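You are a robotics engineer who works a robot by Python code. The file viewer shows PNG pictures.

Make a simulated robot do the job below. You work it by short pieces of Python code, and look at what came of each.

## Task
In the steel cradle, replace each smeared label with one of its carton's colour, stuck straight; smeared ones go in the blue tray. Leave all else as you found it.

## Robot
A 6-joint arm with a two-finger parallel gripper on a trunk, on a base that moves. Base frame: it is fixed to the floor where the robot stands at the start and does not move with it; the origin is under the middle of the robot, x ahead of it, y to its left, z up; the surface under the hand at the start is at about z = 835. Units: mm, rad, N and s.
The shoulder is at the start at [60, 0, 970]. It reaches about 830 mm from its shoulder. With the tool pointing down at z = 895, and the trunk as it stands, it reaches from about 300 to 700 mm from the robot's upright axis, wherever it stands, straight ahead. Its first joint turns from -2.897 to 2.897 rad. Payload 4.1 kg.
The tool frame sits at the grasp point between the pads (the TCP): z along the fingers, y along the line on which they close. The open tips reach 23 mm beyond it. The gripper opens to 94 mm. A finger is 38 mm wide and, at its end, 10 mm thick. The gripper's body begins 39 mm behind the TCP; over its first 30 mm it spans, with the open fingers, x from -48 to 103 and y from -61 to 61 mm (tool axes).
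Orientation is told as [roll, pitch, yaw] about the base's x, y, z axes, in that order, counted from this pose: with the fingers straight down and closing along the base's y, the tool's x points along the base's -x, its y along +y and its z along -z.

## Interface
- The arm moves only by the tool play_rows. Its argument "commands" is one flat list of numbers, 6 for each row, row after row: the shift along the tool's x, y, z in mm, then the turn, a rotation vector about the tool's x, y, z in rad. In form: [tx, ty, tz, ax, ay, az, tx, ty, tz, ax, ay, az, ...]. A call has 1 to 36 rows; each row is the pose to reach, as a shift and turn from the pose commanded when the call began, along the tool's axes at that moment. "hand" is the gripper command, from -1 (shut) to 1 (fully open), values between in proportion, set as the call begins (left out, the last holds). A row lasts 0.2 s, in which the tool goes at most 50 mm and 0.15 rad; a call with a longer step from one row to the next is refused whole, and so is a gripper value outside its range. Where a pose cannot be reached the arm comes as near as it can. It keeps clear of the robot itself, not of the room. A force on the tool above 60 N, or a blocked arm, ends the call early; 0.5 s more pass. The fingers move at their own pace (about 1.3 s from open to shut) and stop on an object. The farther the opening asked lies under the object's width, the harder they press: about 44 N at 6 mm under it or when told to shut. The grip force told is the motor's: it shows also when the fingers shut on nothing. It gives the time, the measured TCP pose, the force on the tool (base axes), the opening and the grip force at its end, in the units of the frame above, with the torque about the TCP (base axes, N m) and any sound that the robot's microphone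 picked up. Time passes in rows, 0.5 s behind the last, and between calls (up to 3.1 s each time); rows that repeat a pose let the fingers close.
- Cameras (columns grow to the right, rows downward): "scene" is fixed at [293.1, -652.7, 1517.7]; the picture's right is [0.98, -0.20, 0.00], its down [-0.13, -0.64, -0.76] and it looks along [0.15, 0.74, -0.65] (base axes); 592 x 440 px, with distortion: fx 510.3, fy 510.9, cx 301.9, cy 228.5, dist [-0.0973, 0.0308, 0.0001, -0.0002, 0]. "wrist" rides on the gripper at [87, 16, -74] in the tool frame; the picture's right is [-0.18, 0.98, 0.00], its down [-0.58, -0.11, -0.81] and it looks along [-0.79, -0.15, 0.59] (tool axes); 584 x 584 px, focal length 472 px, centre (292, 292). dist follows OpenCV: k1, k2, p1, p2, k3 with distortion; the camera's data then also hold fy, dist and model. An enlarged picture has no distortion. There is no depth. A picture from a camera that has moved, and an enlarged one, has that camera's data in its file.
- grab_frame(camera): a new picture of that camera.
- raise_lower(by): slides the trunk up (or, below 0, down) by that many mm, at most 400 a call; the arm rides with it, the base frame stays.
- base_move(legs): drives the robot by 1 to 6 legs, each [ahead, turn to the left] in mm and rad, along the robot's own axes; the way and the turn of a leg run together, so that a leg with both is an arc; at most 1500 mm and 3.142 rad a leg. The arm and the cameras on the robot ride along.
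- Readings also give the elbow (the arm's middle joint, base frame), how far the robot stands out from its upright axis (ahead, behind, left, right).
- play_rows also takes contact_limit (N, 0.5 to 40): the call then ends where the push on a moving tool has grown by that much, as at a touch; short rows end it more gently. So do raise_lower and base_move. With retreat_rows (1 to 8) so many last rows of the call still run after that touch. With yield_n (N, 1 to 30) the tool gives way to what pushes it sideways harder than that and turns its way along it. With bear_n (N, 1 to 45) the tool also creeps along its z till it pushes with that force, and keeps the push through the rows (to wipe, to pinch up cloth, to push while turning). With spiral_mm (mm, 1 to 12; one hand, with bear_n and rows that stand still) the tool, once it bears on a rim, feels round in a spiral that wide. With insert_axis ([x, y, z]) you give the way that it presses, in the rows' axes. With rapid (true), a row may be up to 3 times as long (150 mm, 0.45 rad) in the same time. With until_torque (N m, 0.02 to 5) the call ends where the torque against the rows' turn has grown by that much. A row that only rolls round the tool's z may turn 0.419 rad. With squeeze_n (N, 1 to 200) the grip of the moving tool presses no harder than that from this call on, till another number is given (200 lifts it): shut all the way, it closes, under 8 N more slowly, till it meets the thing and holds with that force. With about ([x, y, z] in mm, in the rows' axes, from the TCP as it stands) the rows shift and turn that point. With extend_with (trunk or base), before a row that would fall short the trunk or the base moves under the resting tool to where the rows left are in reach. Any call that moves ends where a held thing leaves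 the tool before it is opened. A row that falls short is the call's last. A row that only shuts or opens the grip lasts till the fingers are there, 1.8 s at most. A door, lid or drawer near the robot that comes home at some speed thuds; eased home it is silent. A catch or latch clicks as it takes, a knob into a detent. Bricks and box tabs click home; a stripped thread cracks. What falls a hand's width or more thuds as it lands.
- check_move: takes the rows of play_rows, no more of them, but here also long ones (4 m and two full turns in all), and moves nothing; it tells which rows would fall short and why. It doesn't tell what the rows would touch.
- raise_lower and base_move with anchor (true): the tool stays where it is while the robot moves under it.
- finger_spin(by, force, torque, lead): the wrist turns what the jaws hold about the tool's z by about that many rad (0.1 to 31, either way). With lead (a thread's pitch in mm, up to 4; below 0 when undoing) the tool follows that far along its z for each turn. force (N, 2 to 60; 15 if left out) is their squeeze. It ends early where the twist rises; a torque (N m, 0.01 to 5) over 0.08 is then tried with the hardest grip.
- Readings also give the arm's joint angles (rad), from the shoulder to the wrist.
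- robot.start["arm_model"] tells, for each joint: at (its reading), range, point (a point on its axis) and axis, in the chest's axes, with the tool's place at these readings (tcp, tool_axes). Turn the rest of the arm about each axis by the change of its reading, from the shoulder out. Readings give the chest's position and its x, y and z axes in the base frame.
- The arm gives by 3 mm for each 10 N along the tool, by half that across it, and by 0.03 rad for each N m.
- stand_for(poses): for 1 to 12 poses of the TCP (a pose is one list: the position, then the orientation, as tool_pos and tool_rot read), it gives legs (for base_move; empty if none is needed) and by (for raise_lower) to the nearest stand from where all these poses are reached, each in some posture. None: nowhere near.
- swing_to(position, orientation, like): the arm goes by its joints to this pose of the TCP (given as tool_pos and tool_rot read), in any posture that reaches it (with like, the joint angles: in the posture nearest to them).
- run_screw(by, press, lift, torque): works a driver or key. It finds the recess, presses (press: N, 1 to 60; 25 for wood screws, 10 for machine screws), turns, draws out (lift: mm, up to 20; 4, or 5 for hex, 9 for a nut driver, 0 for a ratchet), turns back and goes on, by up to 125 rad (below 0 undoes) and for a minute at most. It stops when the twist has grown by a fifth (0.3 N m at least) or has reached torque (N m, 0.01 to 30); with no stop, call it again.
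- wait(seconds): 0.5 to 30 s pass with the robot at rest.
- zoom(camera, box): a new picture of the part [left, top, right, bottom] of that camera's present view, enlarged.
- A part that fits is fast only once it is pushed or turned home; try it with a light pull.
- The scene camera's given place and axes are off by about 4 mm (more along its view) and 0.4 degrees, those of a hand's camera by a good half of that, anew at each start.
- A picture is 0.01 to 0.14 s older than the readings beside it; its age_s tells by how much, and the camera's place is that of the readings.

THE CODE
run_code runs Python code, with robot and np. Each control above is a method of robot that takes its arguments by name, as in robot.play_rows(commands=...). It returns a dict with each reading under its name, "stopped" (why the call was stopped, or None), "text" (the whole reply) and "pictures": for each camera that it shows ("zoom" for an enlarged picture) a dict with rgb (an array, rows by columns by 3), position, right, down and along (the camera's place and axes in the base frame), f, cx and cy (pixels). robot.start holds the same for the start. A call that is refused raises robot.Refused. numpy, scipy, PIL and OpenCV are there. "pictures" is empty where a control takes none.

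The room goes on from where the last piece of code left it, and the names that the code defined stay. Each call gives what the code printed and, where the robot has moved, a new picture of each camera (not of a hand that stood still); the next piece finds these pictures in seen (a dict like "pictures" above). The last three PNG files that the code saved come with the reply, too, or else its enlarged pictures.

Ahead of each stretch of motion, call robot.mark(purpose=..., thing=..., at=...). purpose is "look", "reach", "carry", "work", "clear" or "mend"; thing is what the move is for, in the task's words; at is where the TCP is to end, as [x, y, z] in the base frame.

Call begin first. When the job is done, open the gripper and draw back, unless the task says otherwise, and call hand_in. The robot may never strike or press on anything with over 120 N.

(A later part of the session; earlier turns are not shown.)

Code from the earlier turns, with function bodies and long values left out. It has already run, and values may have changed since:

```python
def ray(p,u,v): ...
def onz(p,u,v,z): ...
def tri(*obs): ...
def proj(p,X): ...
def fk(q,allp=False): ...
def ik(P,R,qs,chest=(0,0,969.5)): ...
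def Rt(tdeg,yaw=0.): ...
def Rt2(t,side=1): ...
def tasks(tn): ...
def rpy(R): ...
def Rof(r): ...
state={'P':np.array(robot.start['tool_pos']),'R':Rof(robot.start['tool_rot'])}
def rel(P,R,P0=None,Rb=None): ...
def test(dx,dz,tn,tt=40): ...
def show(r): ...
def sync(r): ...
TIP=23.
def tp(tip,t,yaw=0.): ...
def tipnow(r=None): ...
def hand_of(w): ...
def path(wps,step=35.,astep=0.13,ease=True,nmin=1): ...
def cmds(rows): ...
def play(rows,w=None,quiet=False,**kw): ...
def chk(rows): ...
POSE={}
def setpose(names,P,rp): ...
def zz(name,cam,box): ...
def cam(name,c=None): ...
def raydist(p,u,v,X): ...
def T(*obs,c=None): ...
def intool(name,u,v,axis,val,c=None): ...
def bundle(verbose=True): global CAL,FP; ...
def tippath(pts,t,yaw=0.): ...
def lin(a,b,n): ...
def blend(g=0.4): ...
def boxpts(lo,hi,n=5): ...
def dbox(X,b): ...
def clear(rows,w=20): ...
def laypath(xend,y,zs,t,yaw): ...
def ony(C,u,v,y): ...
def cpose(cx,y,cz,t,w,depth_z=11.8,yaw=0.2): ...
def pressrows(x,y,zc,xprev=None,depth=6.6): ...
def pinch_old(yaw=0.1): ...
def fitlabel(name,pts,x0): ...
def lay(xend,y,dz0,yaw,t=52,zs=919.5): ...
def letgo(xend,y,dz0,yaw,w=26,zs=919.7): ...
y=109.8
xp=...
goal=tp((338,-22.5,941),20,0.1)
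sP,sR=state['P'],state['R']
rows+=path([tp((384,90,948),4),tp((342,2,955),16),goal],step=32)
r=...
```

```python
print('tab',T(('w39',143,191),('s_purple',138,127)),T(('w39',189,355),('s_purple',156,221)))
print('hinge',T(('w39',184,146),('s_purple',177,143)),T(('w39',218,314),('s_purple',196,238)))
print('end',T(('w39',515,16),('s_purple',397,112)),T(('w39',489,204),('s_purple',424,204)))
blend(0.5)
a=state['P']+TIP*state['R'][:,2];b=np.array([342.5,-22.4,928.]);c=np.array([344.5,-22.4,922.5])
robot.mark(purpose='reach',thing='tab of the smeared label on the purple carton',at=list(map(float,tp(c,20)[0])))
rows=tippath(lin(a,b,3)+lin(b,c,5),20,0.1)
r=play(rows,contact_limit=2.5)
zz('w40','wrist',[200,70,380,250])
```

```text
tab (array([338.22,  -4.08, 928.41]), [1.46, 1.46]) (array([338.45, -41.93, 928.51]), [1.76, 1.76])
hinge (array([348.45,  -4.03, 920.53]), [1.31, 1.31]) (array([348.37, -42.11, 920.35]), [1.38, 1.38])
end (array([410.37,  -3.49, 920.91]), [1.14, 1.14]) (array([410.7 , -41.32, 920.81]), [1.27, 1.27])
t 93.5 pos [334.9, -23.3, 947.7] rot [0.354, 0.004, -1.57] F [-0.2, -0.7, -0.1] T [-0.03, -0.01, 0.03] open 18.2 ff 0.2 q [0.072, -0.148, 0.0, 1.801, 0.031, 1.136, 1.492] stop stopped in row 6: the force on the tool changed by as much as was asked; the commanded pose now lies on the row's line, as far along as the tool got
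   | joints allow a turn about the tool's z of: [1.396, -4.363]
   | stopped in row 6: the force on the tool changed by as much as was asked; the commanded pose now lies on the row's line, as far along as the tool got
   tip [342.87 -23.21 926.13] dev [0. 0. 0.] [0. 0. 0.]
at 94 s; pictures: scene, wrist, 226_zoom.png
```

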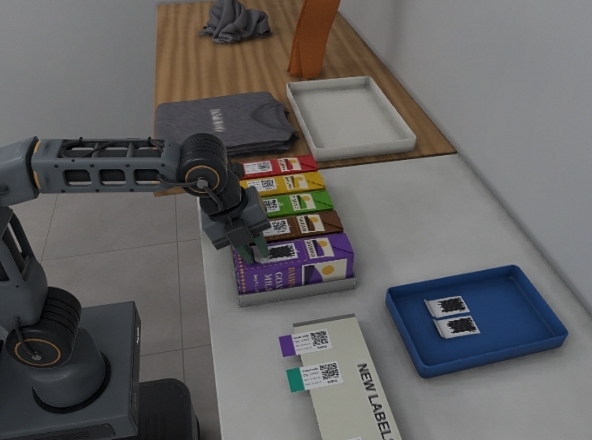

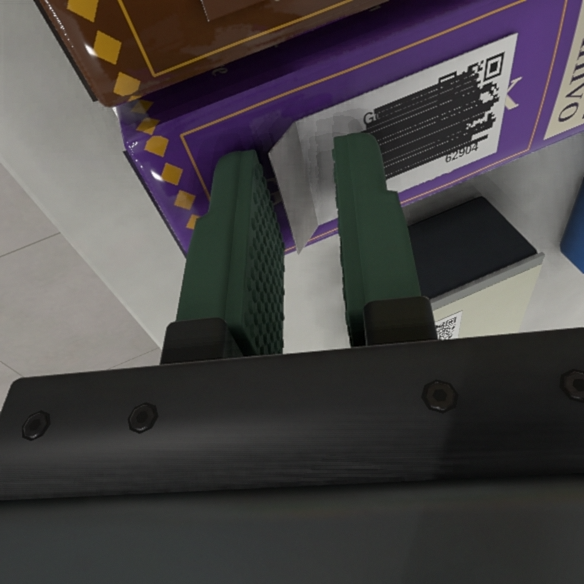

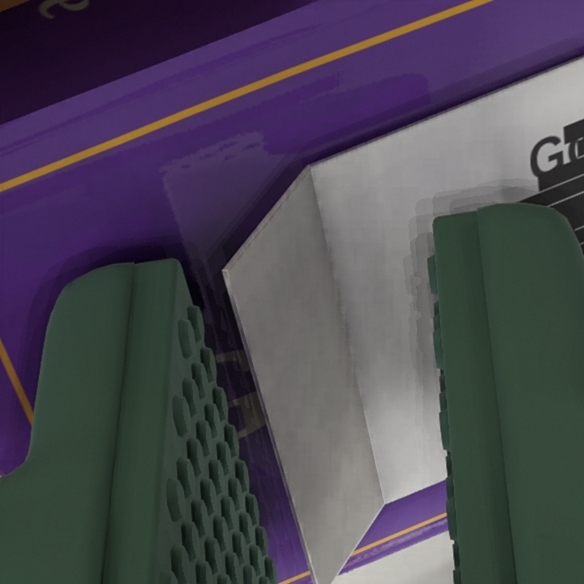

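```python
a=tipnow();b=a+[1.7,0.2,-1.0]
robot.mark(purpose='work',thing='pinch and peel the smeared label on the purple carton',at=list(map(float,tp(b+[32,0,62],20)[0])))
r=play(tippath([a+[0.6,0.1,0]]+lin(a+[0.6,0.1,0],b,2),20,0.1),w=4.5,quiet=True);print(r['opening'],r['wrist_force'],tipnow())
r=play(tippath([b,b+[0.3,0,1],b+[1.2,0,4.5],b+[2.4,0,8],b+[4,0,12],b+[6,0,16]],20,0.1),w=0)
zz('s41','scene',[215,200,315,275])
if r['stopped'] is None and r['opening']<1.5:
    a=b+[6,0,16]
    pts=[a+d for d in ([2,0,3.5],[4.5,0,7.5],[7.5,0,12],[11,0,17],[15,0,23],[19,0,30],[23,0,38],[27,0,46])]
    r=play(tippath(pts,20,0.1),contact_limit=12)
    zz('s42','scene',[215,195,335,285])
```

```text
4.2 [0.0, 0.3, -0.7] [345.56 -23.61 924.95]
t 95.9 pos [344.8, -23.0, 962.8] rot [0.348, -0.006, -1.569] F [-0.3, -1.4, -0.4] T [0.0, 0.0, -0.03] open 0.3 ff 41.6 q [0.066, -0.113, 0.0, 1.721, 0.021, 1.187, 1.497] stop None
   | joints allow a turn about the tool's z of: [1.396, -4.363]
   tip [352.64 -23.12 941.18] dev [2.09 0.02 0.06] [-0.34  0.06  0.  ]
t 98.5 pos [372.2, -23.4, 1008.6] rot [0.347, -0.004, -1.567] F [0.2, 0.2, 0.5] T [-0.01, -0.03, -0.02] open 0.3 ff 41.7 q [0.063, -0.003, 0.0, 1.468, 0.017, 1.332, 1.503] stop None
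   | joints allow a turn about the tool's z of: [1.396, -4.363]
   tip [380.02 -23.46 986.97] dev [ 2.49 -0.38 -0.14] [-0.23  0.12  0.12]
at 99 s; pictures: scene, wrist, 230_zoom.png, 232_zoom.png
```

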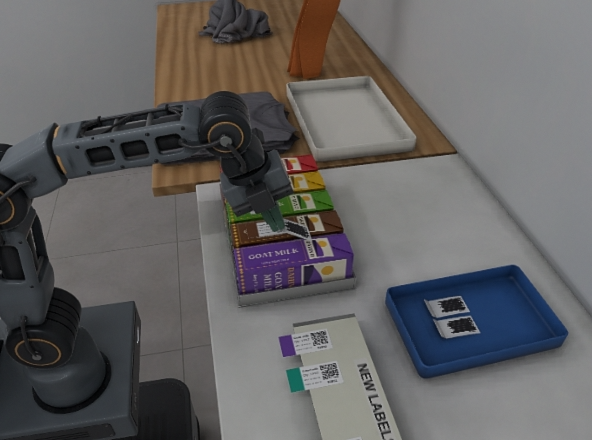

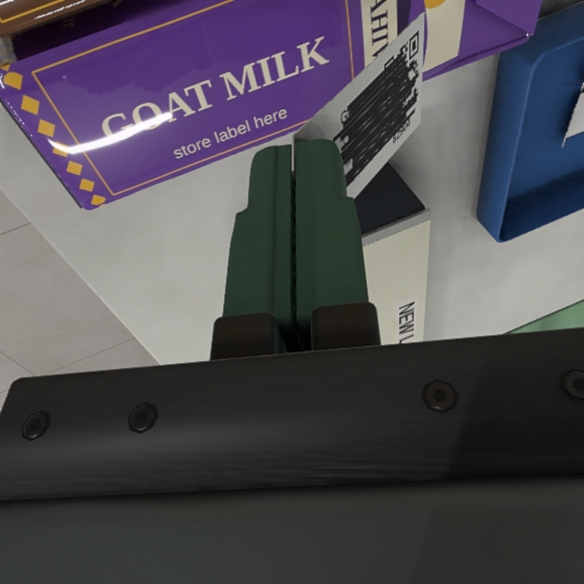

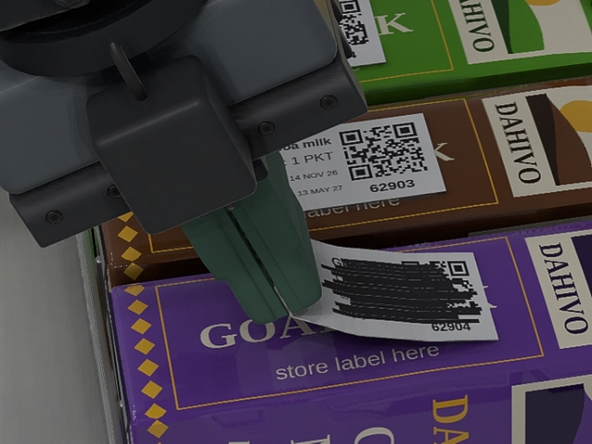

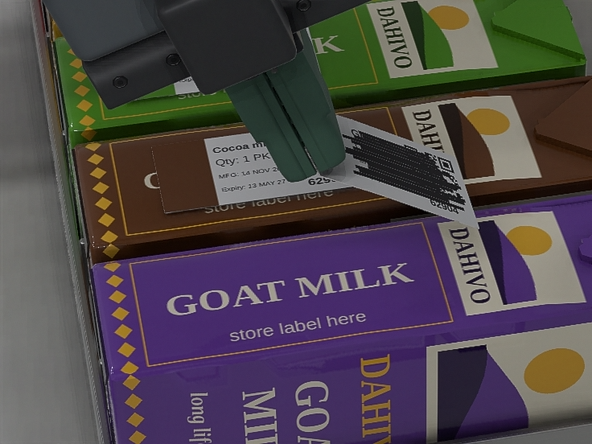

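```python
blend(0.5)
goal=tp((626,-223,859),35)
robot.mark(purpose='carry',thing='smeared label from the purple carton to the blue tray',at=list(map(float,goal[0])))
rows=path([tp((500,-125,975),26),tp((608,-212,915),33),goal],step=38)
clear(rows,0)
if chk(rows):
    r=play(rows)
    zz('s43','scene',[375,230,585,400])
```

```text
near: {('fore', 'cartons'): (20.7, 9), ('fing', 'tray'): (0.0, 10), ('fing', 'table'): (14.4, 11), ('body', 'tray'): (16.0, 11)}
q end [0.38 0.97 0.   0.45 0.23 1.15 1.16] max step [0.05 0.18 0.   0.26 0.02 0.09 0.05] q6 min 1.15 q7 max 1.48
12 rows: would fall short: row 9, 10 (row 9: the arm is stretched; short by 22.0 mm and 0.017 rad; another posture of the arm reaches the last pose; with extend_with the robot looks for a place from which the
at 99 s; pictures: scene, wrist
```

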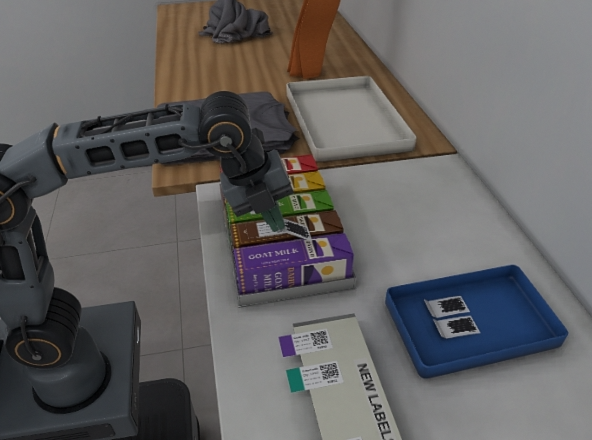

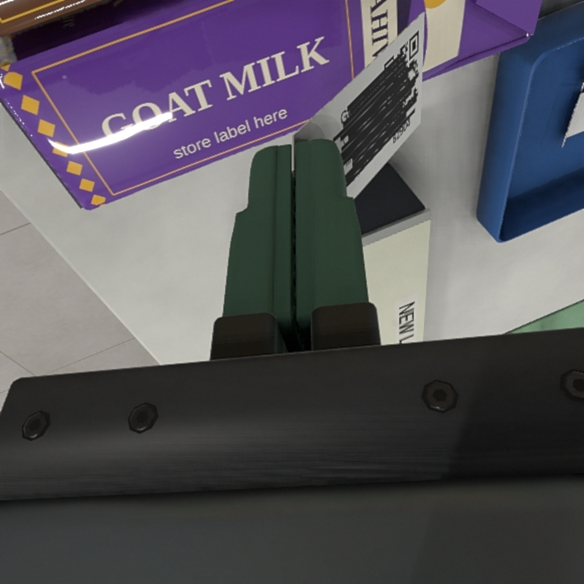

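```python
goal=tp((614,-223,860),36)
robot.mark(purpose='carry',thing='smeared label from the purple carton to the blue tray',at=list(map(float,goal[0])))
rows=path([tp((490,-125,972),30),tp((592,-212,908),37),goal],step=38)
clear(rows,0)
if chk(rows):
    r=play(rows)
    zz('s43','scene',[375,230,585,400])
```

```text
near: {('fing', 'tray'): (0.0, 10), ('fing', 'table'): (15.2, 11)}
q end [0.38 0.84 0.   0.69 0.26 1.03 1.12] max step [0.05 0.11 0.   0.11 0.03 0.04 0.06] q6 min 1.03 q7 max 1.48
12 rows: every row is in reach
t 101.3 pos [603.3, -222.0, 877.6] rot [0.628, -0.004, -1.569] F [0.0, 0.4, 0.1] T [-0.03, -0.02, -0.01] open 0.3 ff 42.1 q [0.382, 0.859, 0.0, 0.661, 0.255, 1.042, 1.122] stop None
   | joints allow a turn about the tool's z of: [1.745, -4.014]
   tip [ 616.81 -222.05  858.99] dev [ 2.82  1.   -1.01] [-0.23  0.02  0.1 ]
at 101 s; pictures: scene, wrist, 238_zoom.png
```

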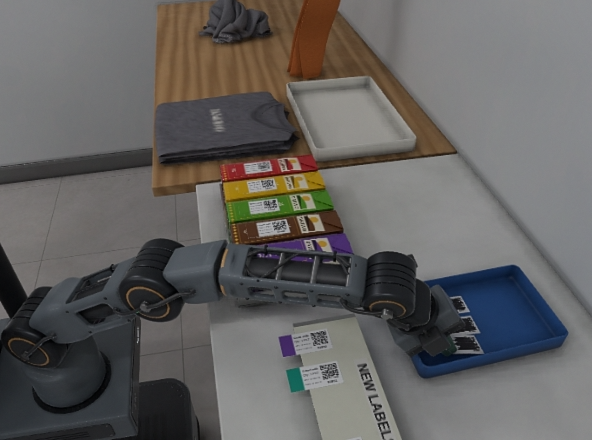

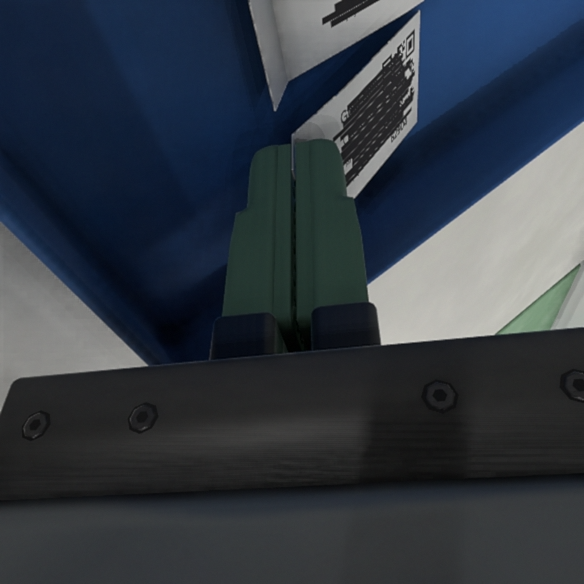

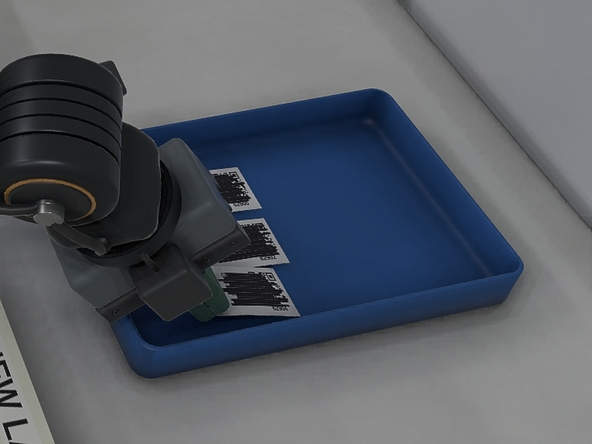

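```python
goal=tp((596,-222,898),38)
robot.mark(purpose='clear',thing='smeared label in the blue tray',at=list(map(float,goal[0])))
r=play([(state['P'],state['R'])]*2+[tp((610,-223,866),36),tp((603,-223,880),37),goal],w=20)
zz('s44','scene',[375,230,585,400])
C=cam('s_np');print([onz(C,*q,896.7) for q in [(63.5,187),(89.5,308),(384.5,255),(347.5,138)]])
C=cam('s_nr');print([onz(C,*q,896.7) for q in [(93,225),(129.5,393),(488.5,319),(437.5,156.5)]])
blend(0.5)
goal=tp((336,-198,905),75)
rows=path([tp((535,-218,947),45),tp((385,-205,952),64),goal],step=38)
clear(rows);chk(rows+[tp((365,-198,900.5),75)])
```

```text
t 103.4 pos [581.0, -222.6, 917.1] rot [0.664, -0.005, -1.57] F [0.3, 0.0, 1.0] T [0.01, -0.02, 0.01] open 20.3 ff 0.1 q [0.398, 0.74, 0.0, 0.761, 0.279, 1.033, 1.1] stop None
   | joints allow a turn about the tool's z of: [1.92, -4.014]
   tip [ 595.17 -222.68  898.99] dev [-0.84 -0.6   0.98] [-0.29 -0.04  0.05]
[array([ 351.79, -180.1 ,  896.7 ]), array([ 351.95, -217.83,  896.7 ]), array([ 427.64, -217.07,  896.7 ]), array([ 427.26, -179.36,  896.7 ])]
[array([ 352.98, -299.53,  896.7 ]), array([ 353.18, -337.32,  896.7 ]), array([ 428.9 , -336.54,  896.7 ]), array([ 428.61, -298.61,  896.7 ])]
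near: {('fing', 'plate'): (16.2, 9)}
q end [ 0.79 -0.2   0.    2.33  1.77  0.78 -0.53] max step [0.06 0.13 0.   0.22 0.26 0.11 0.28] q6 min 0.62 q7 max 1.08
12 rows: every row is in reach
at 103 s; pictures: scene, wrist, 241_zoom.png
```

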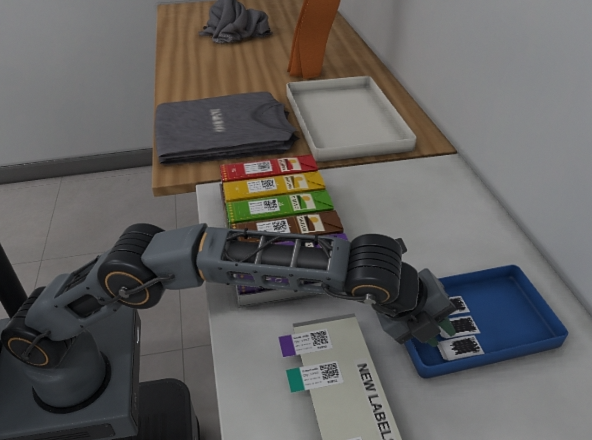

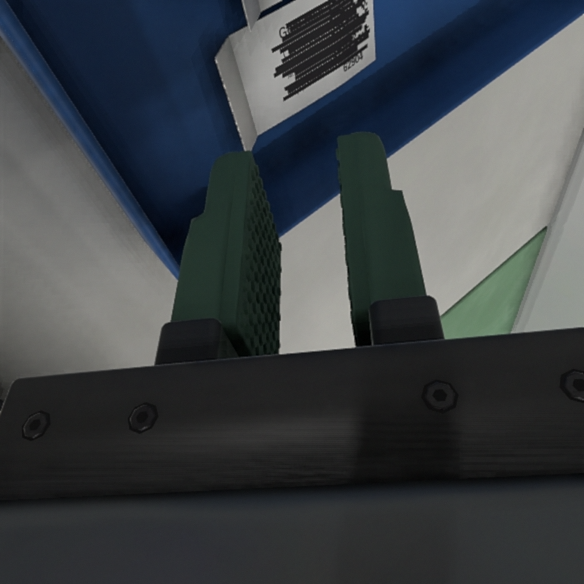

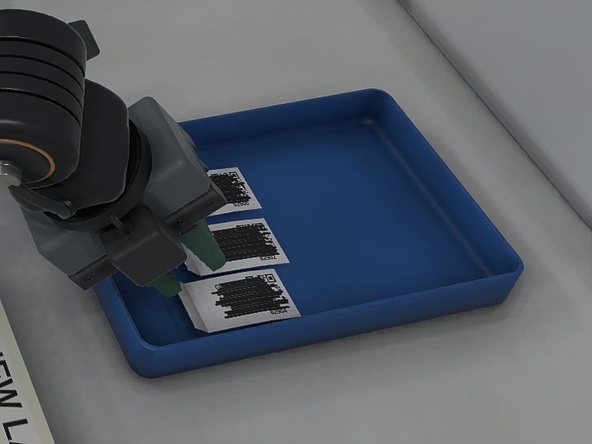

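```python
goal=tp((337,-199,905),75,0.2)
rows=path([tp((535,-218,947),45),tp((385,-205,952),64),goal],step=35)
robot.mark(purpose='reach',thing='new purple label',at=list(map(float,goal[0])))
r=play(rows)
zz('w45','wrist',[200,0,584,384]);zz('s45','scene',[240,300,360,390])
```

```text
t 105.9 pos [315.7, -198.7, 911.9] rot [1.308, 0.0, -1.572] F [0.0, -0.7, -0.8] T [-0.01, -0.01, -0.02] open 20.3 ff 0.1 q [0.787, -0.195, 0.0, 2.32, 1.77, 0.77, -0.527] stop None
   | joints allow a turn about the tool's z of: [3.491, -2.443]
   tip [ 337.91 -198.73  905.93] dev [0.92 0.38 0.95] [-0.    0.06 -0.27]
at 106 s; pictures: scene, wrist, 245_zoom.png, 246_zoom.png
```

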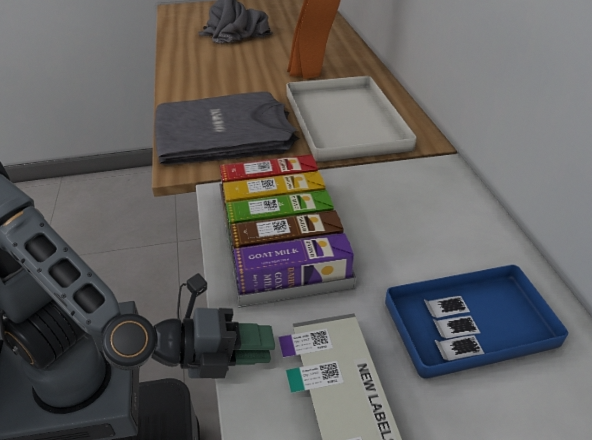

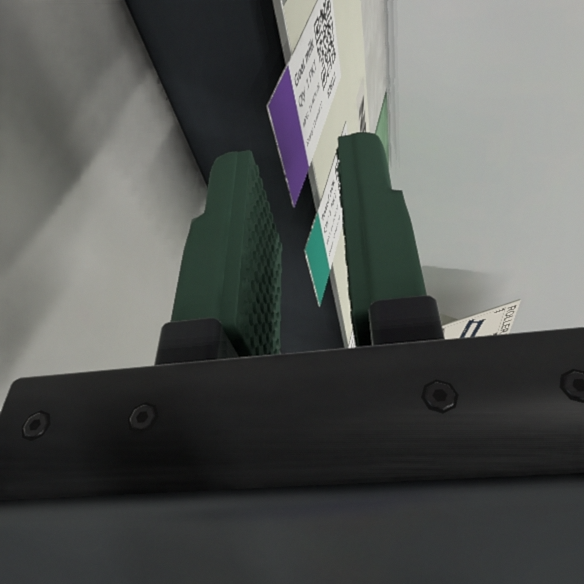

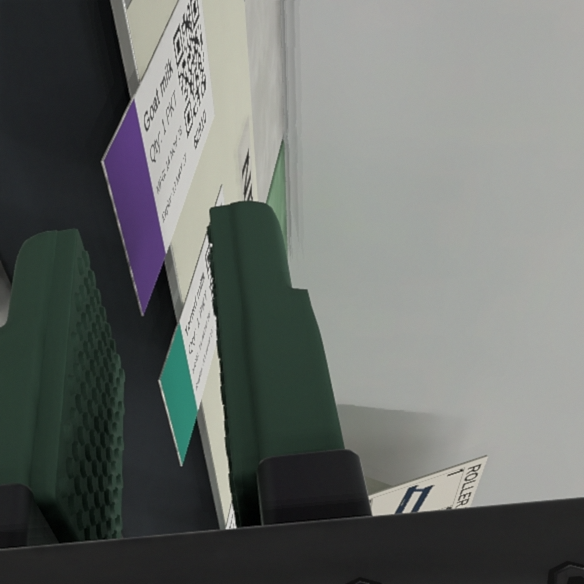

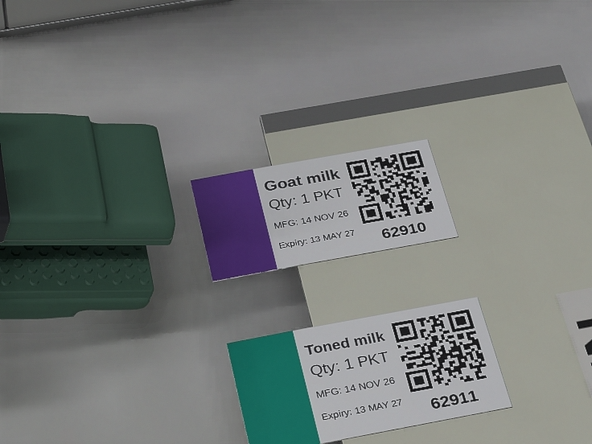

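```python
print(T(('w45',101,162),('s45',191,181)),T(('w45',142,316),('s45',213,281)))
blend(0.5)
y=-198.9
goal=tp((364,y,900.6),75,0.3)
robot.mark(purpose='reach',thing='new purple label',at=list(map(float,goal[0])))
rows=[tp(p,75,0.3) for p in [(342,y,903),(350,y,901.2),(357.5,y,900.6),(362,y,900.6)]]+[goal]
r=play(rows)
zz('w46','wrist',[220,80,400,260])
```

```text
(array([ 352.17, -179.88,  896.65]), [0.49, 0.49]) (array([ 352.46, -217.49,  896.69]), [0.42, 0.42])
t 107.2 pos [341.2, -197.6, 907.7] rot [1.307, -0.001, -1.566] F [0.1, 0.0, 0.4] T [-0.01, 0.0, 0.01] open 20.3 ff 0.1 q [0.726, -0.124, 0.0, 2.269, 1.827, 0.731, -0.569] stop None
   | joints allow a turn about the tool's z of: [3.491, -2.443]
   tip [ 363.4 -197.5  901.7] dev [-0.58  1.42  1.15] [-0.06  0.11 -0.03]
at 107 s; pictures: scene, wrist, 249_zoom.png
```

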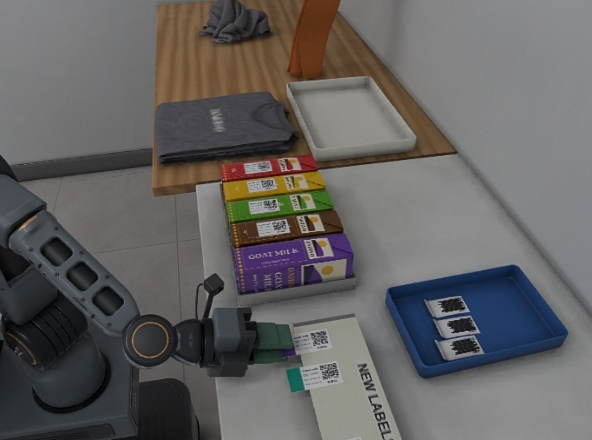

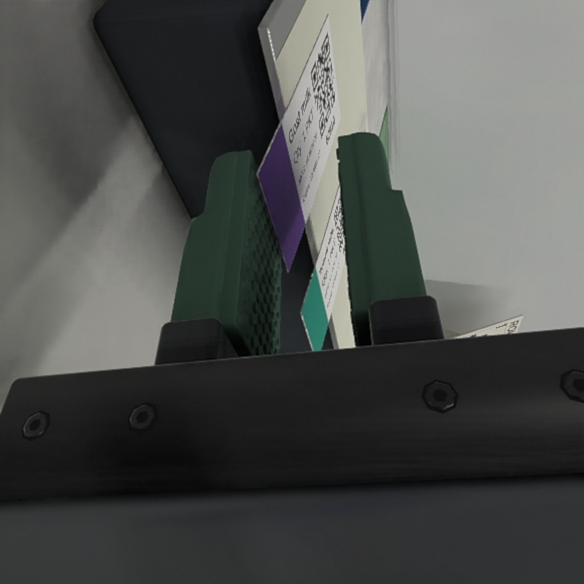

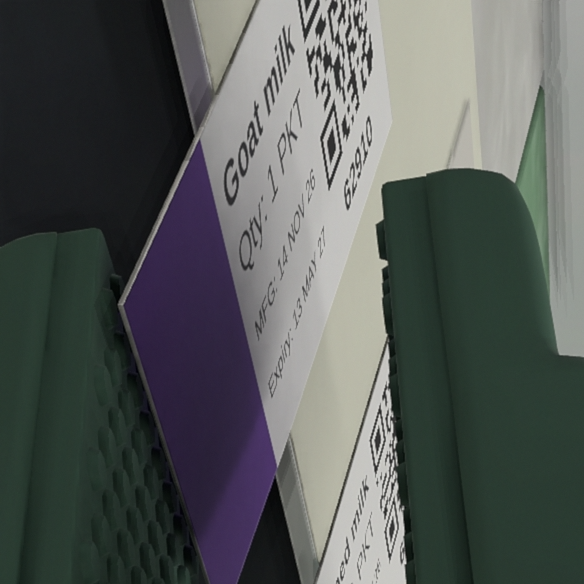

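```python
goal=(state['P']+[0.3,0,2.2],state['R'])
robot.mark(purpose='work',thing='pinch the new purple label and peel it off its backing',at=list(map(float,goal[0]+[6,0,42])))
r=play([goal]*4,w=0)
if r['stopped'] is None and r['opening']<1.5:
    a=state['P']+TIP*state['R'][:,2]
    rows=[tp(a+[0.5,0,4],75,.3),tp(a+[1.5,0,12],74,.3),tp(a+[3,0,22],73,.3),tp(a+[4.5,0,32],71.5,.3),tp(a+[6,0,44],70,.3)]
    r=play(rows,contact_limit=10)
    zz('w47','wrist',[180,0,420,240]);zz('s47','scene',[240,285,360,375])
blend(0.4)
goal=tp((360,-22.5,972),52,0.3)
rows=path([tp((368,-150,985),63),tp((362,-60,988),54),goal],step=32)
clear(rows,0);chk(rows+lay(410,-22.5,12,0.3)+letgo(410,-22.5,12,0.3))
```

```text
t 108.1 pos [342.9, -196.6, 907.7] rot [1.307, -0.001, -1.566] F [0.1, 0.2, -0.3] T [-0.01, 0.04, 0.0] open 0.0 ff 41.6 q [0.724, -0.124, 0.0, 2.264, 1.824, 0.73, -0.564] stop None
   | mean force: [-0.47, -0.17, -0.17]
   | joints allow a turn about the tool's z of: [3.491, -2.443]
   tip [ 365.1 -196.5  901.7] dev [ 0.82  2.42 -1.05] [-0.06  0.11 -0.03]
t 110.5 pos [349.8, -198.8, 954.5] rot [1.22, 0.002, -1.563] F [-0.4, -0.8, 0.4] T [0.02, 0.03, 0.0] open 0.0 ff 41.2 q [0.702, -0.168, 0.0, 2.112, 1.473, 0.661, -0.162] stop None
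   | joints allow a turn about the tool's z of: [3.142, -2.793]
   tip [ 371.4  -198.62  946.6 ] dev [ 1.11  0.21 -0.17] [0.11 0.1  0.15]
near: {}
q end [ 0.09 -0.38  0.    2.06  0.14  0.56  1.4 ] max step [0.1  0.04 0.   0.03 0.21 0.02 0.24] q6 min 0.56 q7 max 1.4
22 rows: every row is in reach
at 111 s; pictures: scene, wrist, 253_zoom.png, 254_zoom.png
```

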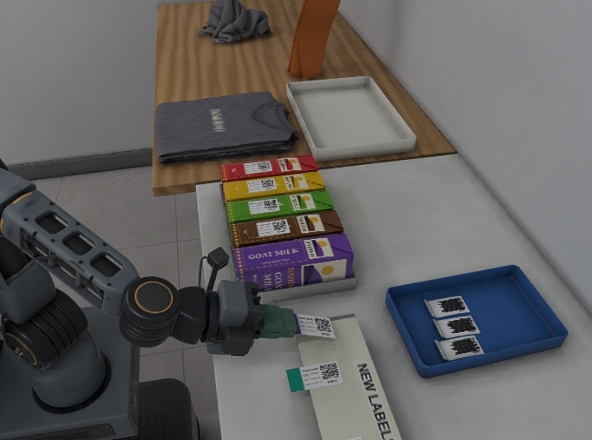

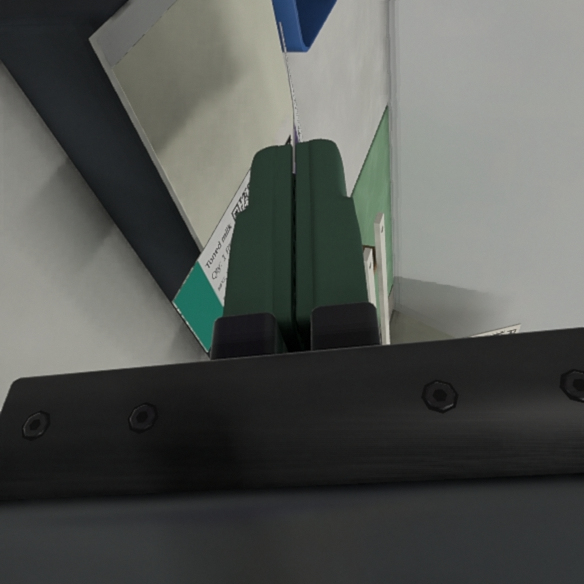

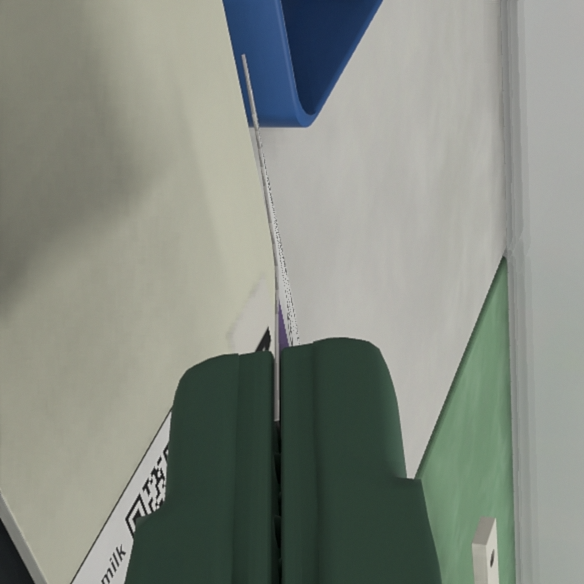

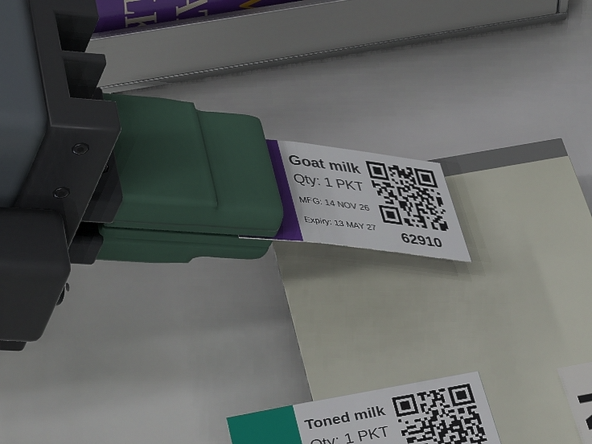

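```python
robot.mark(purpose='carry',thing='new purple label to the purple carton',at=list(map(float,goal[0])))
r=play(rows)
zz('w48','wrist',[60,0,460,400]);zz('s48','scene',[232,212,316,275])
```

```text
t 112.7 pos [343.2, -23.3, 986.1] rot [0.911, -0.004, -1.564] F [0.0, -0.2, -0.1] T [0.0, -0.01, 0.02] open 0.0 ff 41.5 q [0.093, -0.377, 0.0, 2.053, 0.145, 0.562, 1.384] stop None
   | joints allow a turn about the tool's z of: [1.571, -4.363]
   tip [361.37 -23.23 972.  ] dev [ 1.32 -0.71 -0.06] [-0.23 -0.2   0.09]
at 113 s; pictures: scene, wrist, 258_zoom.png, 259_zoom.png
```

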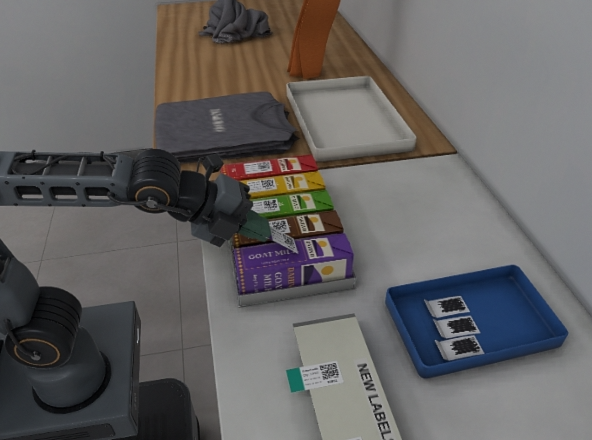

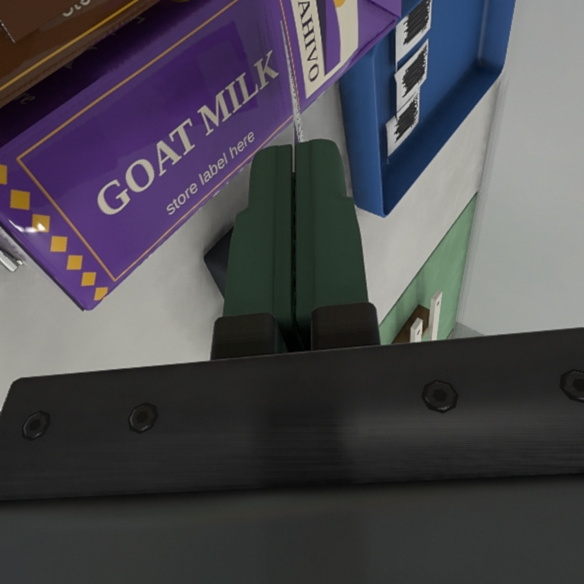

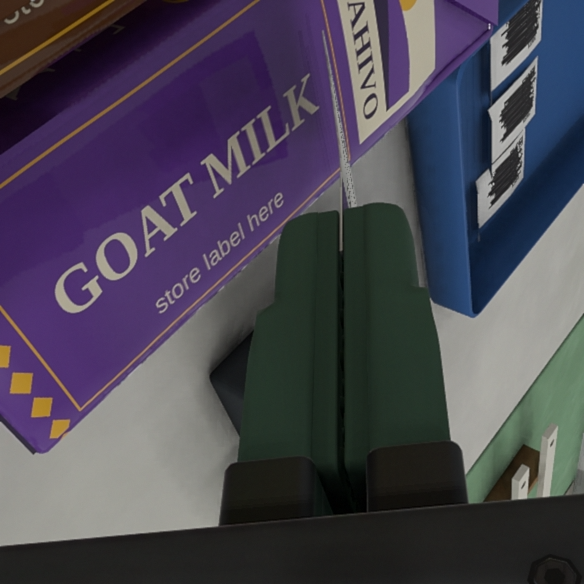

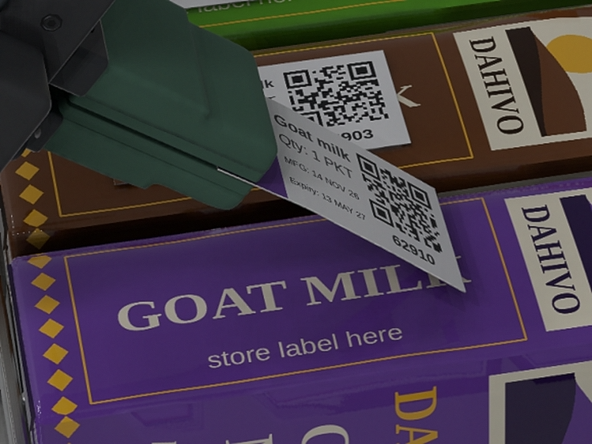

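```python
P,R=POSE['s48']
X,e=T(('w48',322,30),('s48',436,188));print('far corner +y',X,e,R.T@(X-P))
C=cam('s48')
fr=[onz(C,*q,918.2) for q in [(64,257),(90,404),(527,339),(482,198)]];print('frame',fr,np.degrees(np.arctan2(*(fr[2]-fr[1])[1::-1])),np.degrees(np.arctan2(*(fr[3]-fr[0])[1::-1])),np.mean(fr,0))
blend(0.5)
y=-22.6
pts=[(363.5,966.5),(363.8,962.5),(360.6,957.5),(357.3,952),(354.6,946),(353.2,942)]
rows=[tp((x,y,z),52,0.4) for x,z in pts]
robot.mark(purpose='carry',thing='new purple label onto the purple carton',at=list(map(float,rows[-1][0])))
r=play(rows)
zz('s49','scene',[232,212,316,275])
```

```text
far corner +y [410.19  -3.99 930.73] [0.53, 0.53] [19.08 -2.55 86.93]
frame [array([317.87,   2.45, 918.2 ]), array([318.15, -49.36, 918.2 ]), array([423.39, -48.38, 918.2 ]), array([422.88,   3.3 , 918.2 ])] 0.5302837682230908 0.4639810072479956 [370.57 -23.   918.2 ]
t 114.4 pos [335.2, -21.9, 956.9] rot [0.901, -0.001, -1.561] F [-0.9, 0.7, -1.4] T [-0.01, 0.0, 0.0] open 0.0 ff 41.6 q [0.091, -0.398, 0.0, 2.155, 0.162, 0.49, 1.363] stop None
   | joints allow a turn about the tool's z of: [1.571, -4.363]
   tip [353.23 -21.74 942.62] dev [0.12 0.83 0.74] [-0.06  0.38  0.16]
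at 114 s; pictures: scene, wrist, 262_zoom.png
```

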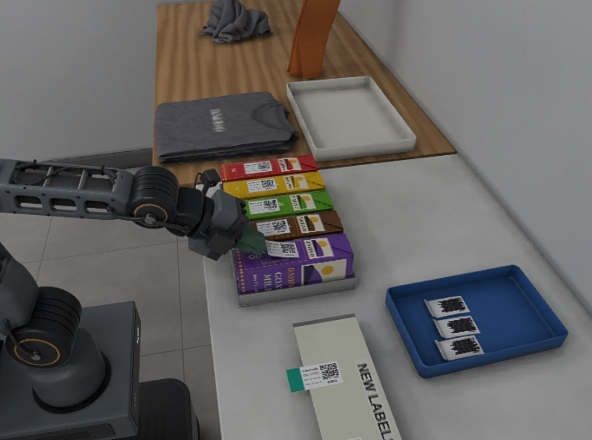

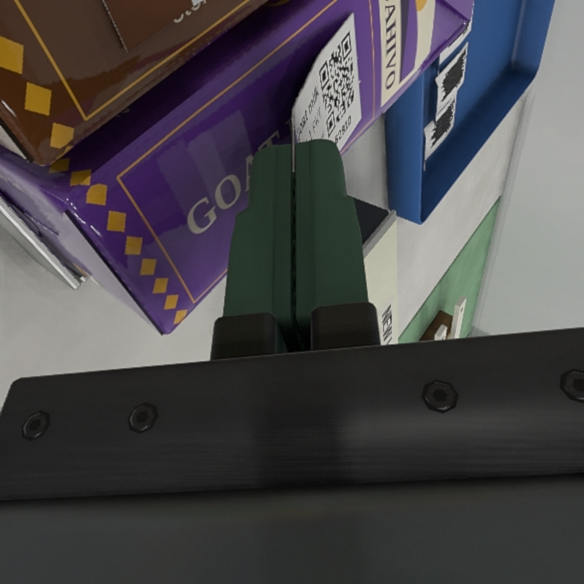

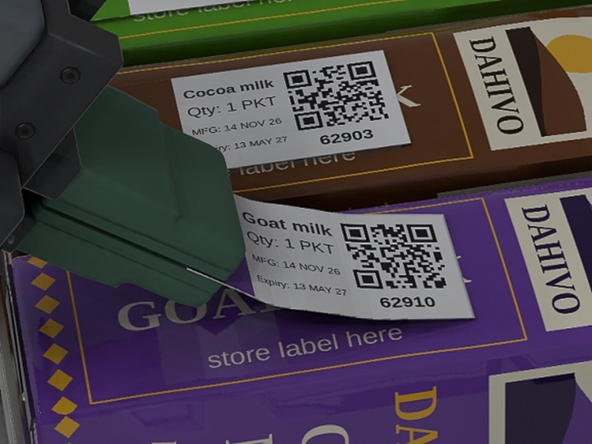

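```python
C=cam('s49');print([onz(C,*q,920) for q in [(443,214),(474,318)]])
blend(0.3)
c0=state['P']+state['R']@np.array([0,-13,11.5]);print(c0)
rows=[cpose(c0[0],-22.6,c0[2]+dz,t,26,11.5,0.3) for t,dz in [(51,0),(48,0),(43,0),(36,-0.2),(29,-0.4),(22,-0.5),(16,-0.5)]]
robot.mark(purpose='work',thing='lay the new purple label on the purple carton',at=list(map(float,rows[-1][0])))
r=play(rows,w=26)
zz('w50','wrist',[200,0,560,360]);zz('s50','scene',[232,212,316,275])
```

```text
[array([411.8 ,  -2.56, 920.  ]), array([412.  , -40.58, 920.  ])]
[336.14 -22.48 939.06]
t 116.2 pos [344.3, -20.5, 953.3] rot [0.275, 0.001, -1.565] F [0.5, 0.0, -0.2] T [0.0, 0.03, 0.0] open 25.8 ff 0.1 q [0.061, -0.075, 0.0, 1.698, 0.019, 1.246, 1.503] stop None
   | joints allow a turn about the tool's z of: [1.396, -4.363]
   tip [350.55 -20.44 931.16] dev [-1.16  2.05  0.11] [0.06 0.24 0.03]
at 117 s; pictures: scene, wrist, 265_zoom.png, 266_zoom.png
```

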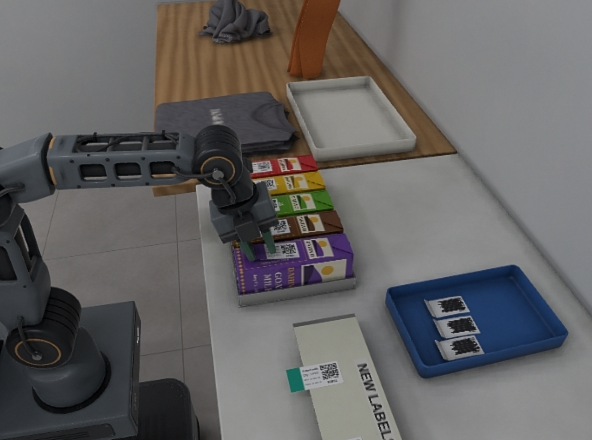

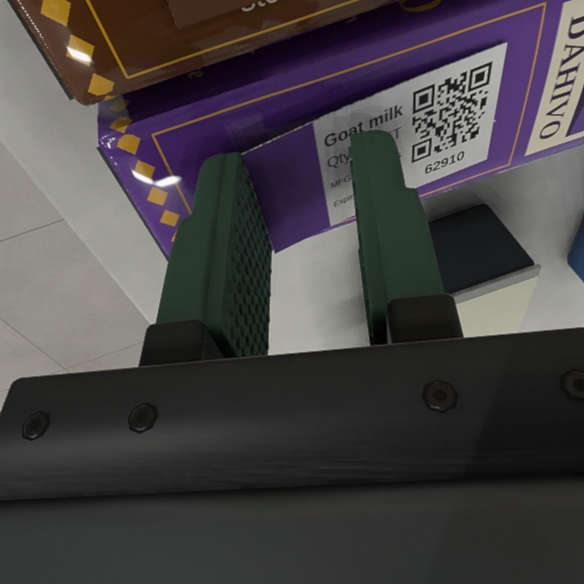

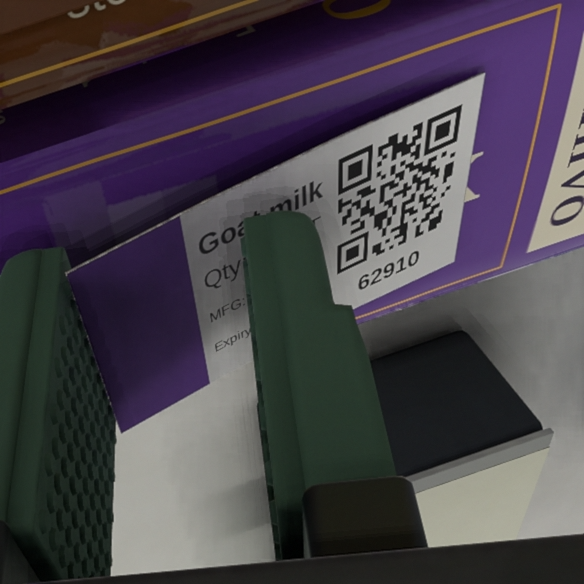

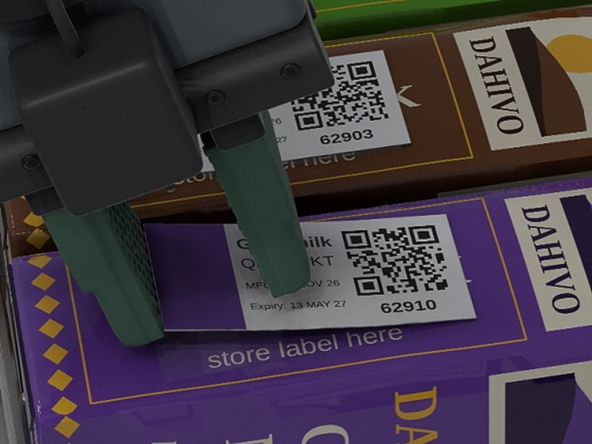

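```python
print('end',T(('w50',484,73),('s50',446,213)),T(('w50',453,259),('s50',477,319)))
print('start',T(('w50',68,272),('s50',145,223)),T(('w50',121,433),('s50',165,330)))
c0=state['P']+state['R']@np.array([0,-13,17]);print(c0)
y=-23.0
rows=[cpose(x,y,z,t,26,17,0.3) for t,x,z in [(12,337,933.5),(6,336.5,933.5),(0,336,933),(-3,335.7,931),(-3,335.5,927.5),(-3,335.5,924),(-3,335.5,921.2),(-3,335.5,921.2)]]
robot.mark(purpose='work',thing='press the new purple label down',at=list(map(float,rows[-1][0])))
r=play(rows)
zz('w51','wrist',[200,0,560,360]);zz('s51','scene',[232,212,316,275])
```

```text
end (array([412.43,  -2.74, 920.28]), [0.12, 0.12]) (array([412.6 , -40.75, 919.62]), [0.11, 0.11])
start (array([338.11,  -4.72, 932.3 ]), [0.3, 0.3]) (array([337.76, -43.36, 932.95]), [0.22, 0.22])
[337.65 -22.59 933.27]
t 118.3 pos [347.3, -21.6, 943.9] rot [-0.036, -0.002, -1.569] F [0.4, -0.8, 15.8] T [-0.03, -0.29, -0.01] open 25.8 ff 0.0 q [0.054, 0.113, 0.0, 1.496, -0.002, 1.571, 1.513] stop None
   | joints allow a turn about the tool's z of: [1.396, -4.363]
   tip [346.47 -21.65 920.91] dev [-2.07  1.33  6.4 ] [-0.11 -0.94 -0.2 ]
at 118 s; pictures: scene, wrist, 269_zoom.png, 270_zoom.png
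```

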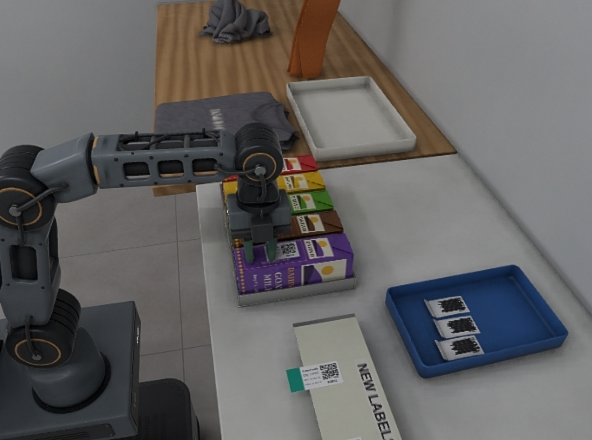

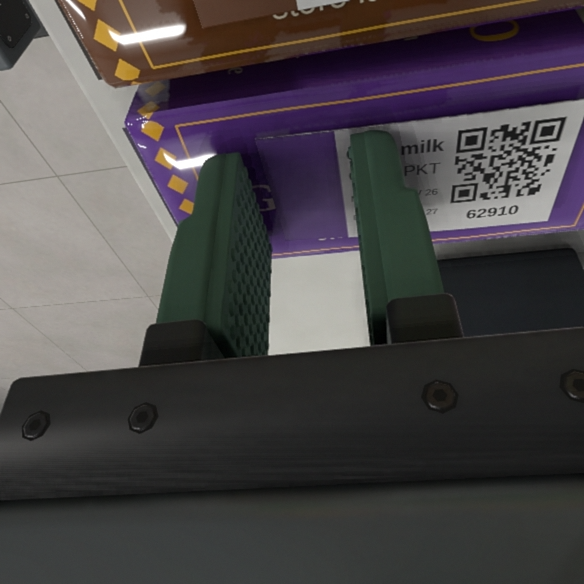

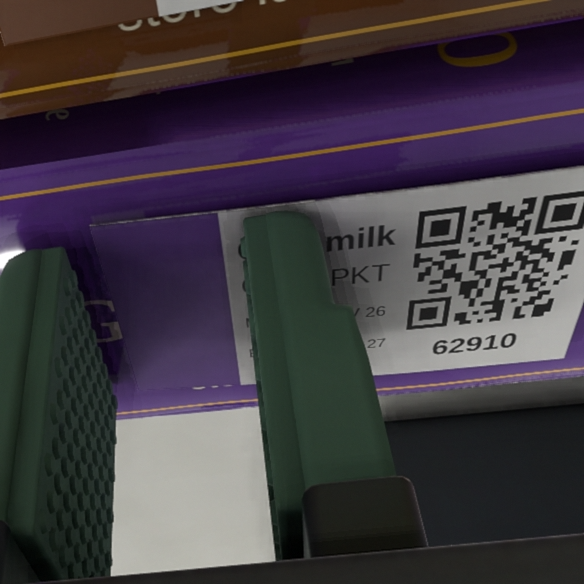

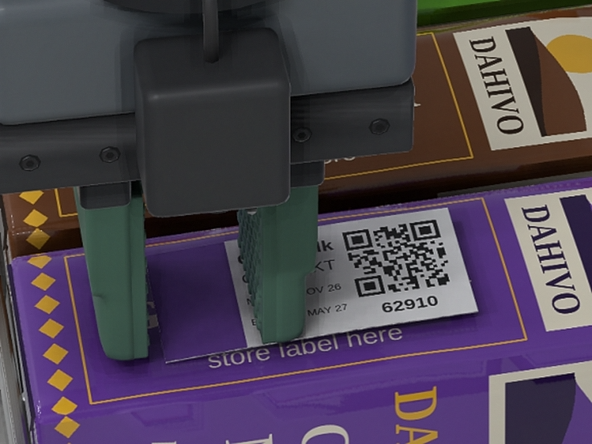

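```python
C=cam('s51')
for zl in (919.8,921):
    cs=[onz(C,*q,zl) for q in [(166,361),(479,313),(448,207),(224,241),(143,253)]];print(cs,'long edge',np.degrees(np.arctan2(*(cs[1]-cs[0])[1::-1])),np.degrees(np.arctan2(*(cs[2]-cs[3])[1::-1])),'short',np.degrees(np.arctan2(*(cs[2]-cs[1])[1::-1]))-90)
zz('w51b','wrist',[240,60,584,300]);zz('s51b','scene',[250,232,310,277])
```

```text
[array([337.44, -40.26, 919.8 ]), array([413.56, -38.92, 919.8 ]), array([413.56,  -0.05, 919.8 ]), array([357.06,  -1.34, 919.8 ]), array([336.95,  -1.7 , 919.8 ])] long edge 1.0146929323720024 1.317974243169228 short 0.00941312250083115
[array([337.35, -41.49, 921.  ]), array([413.32, -40.14, 921.  ]), array([413.31,  -1.35, 921.  ]), array([356.93,  -2.65, 921.  ]), array([336.86,  -3.  , 921.  ])] long edge 1.0146929323719815 1.3179742431693233 short 0.009413122500873783
at 118 s; pictures: 272_zoom.png, 273_zoom.png
```

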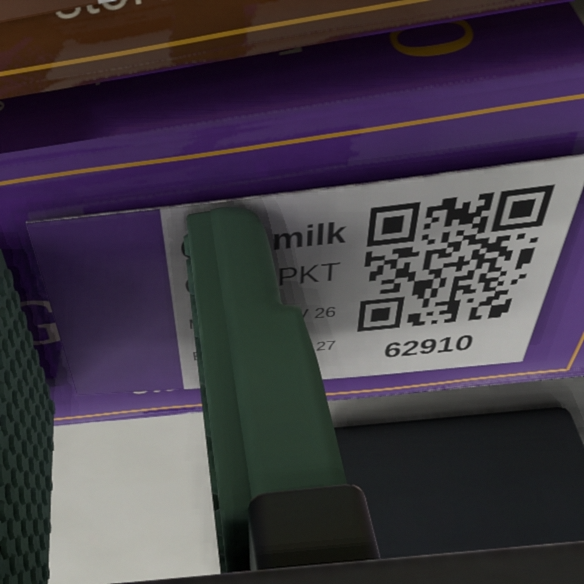

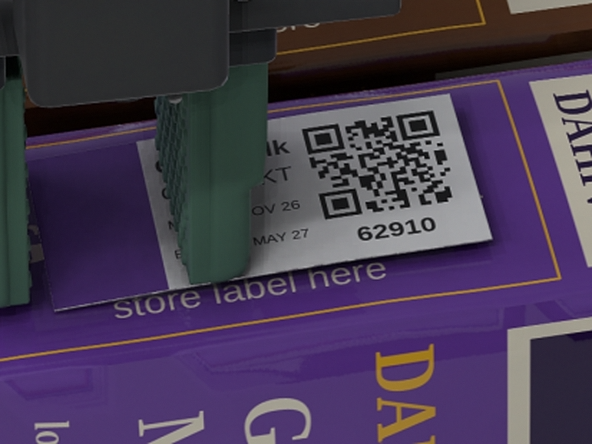

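```python
y=-22.0
robot.mark(purpose='work',thing='press the new purple label down',at=[404,y,942])
r=play([tp((348.5,y,923),-2,0.2),tp((348.5,y,927),-1,0.2)],quiet=True)
r=play([tp((348.5,y,927.5),0,0.2),tp((348.5,y,926.5),0,0.2),tp((348.5,y,924.5),0,0.2)]+pressrows(348.5,y,920.3),w=1.5,quiet=True);print(r['wrist_force'],tipnow(),r['opening'],r['stopped'])
xp=348.5
for x in (367,385.5,404):
    r=play(pressrows(x,y,920.3,xp),quiet=True);print(r['wrist_force'],tipnow(),r['stopped']);xp=x
    if r['stopped']: break
zz('w52','wrist',[0,0,400,400]);zz('s52','scene',[232,212,316,275])
```

```text
[2.2, 0.2, 13.8] [346.48 -21.9  918.3 ] 0.0 None
[1.5, 0.6, 14.1] [367.48 -22.   919.1 ] None
[4.5, -0.9, 14.8] [384.73 -22.2  918.5 ] None
[0.2, 2.0, 15.8] [404.13 -23.   919.1 ] None
at 124 s; pictures: scene, wrist, 279_zoom.png, 280_zoom.png
```

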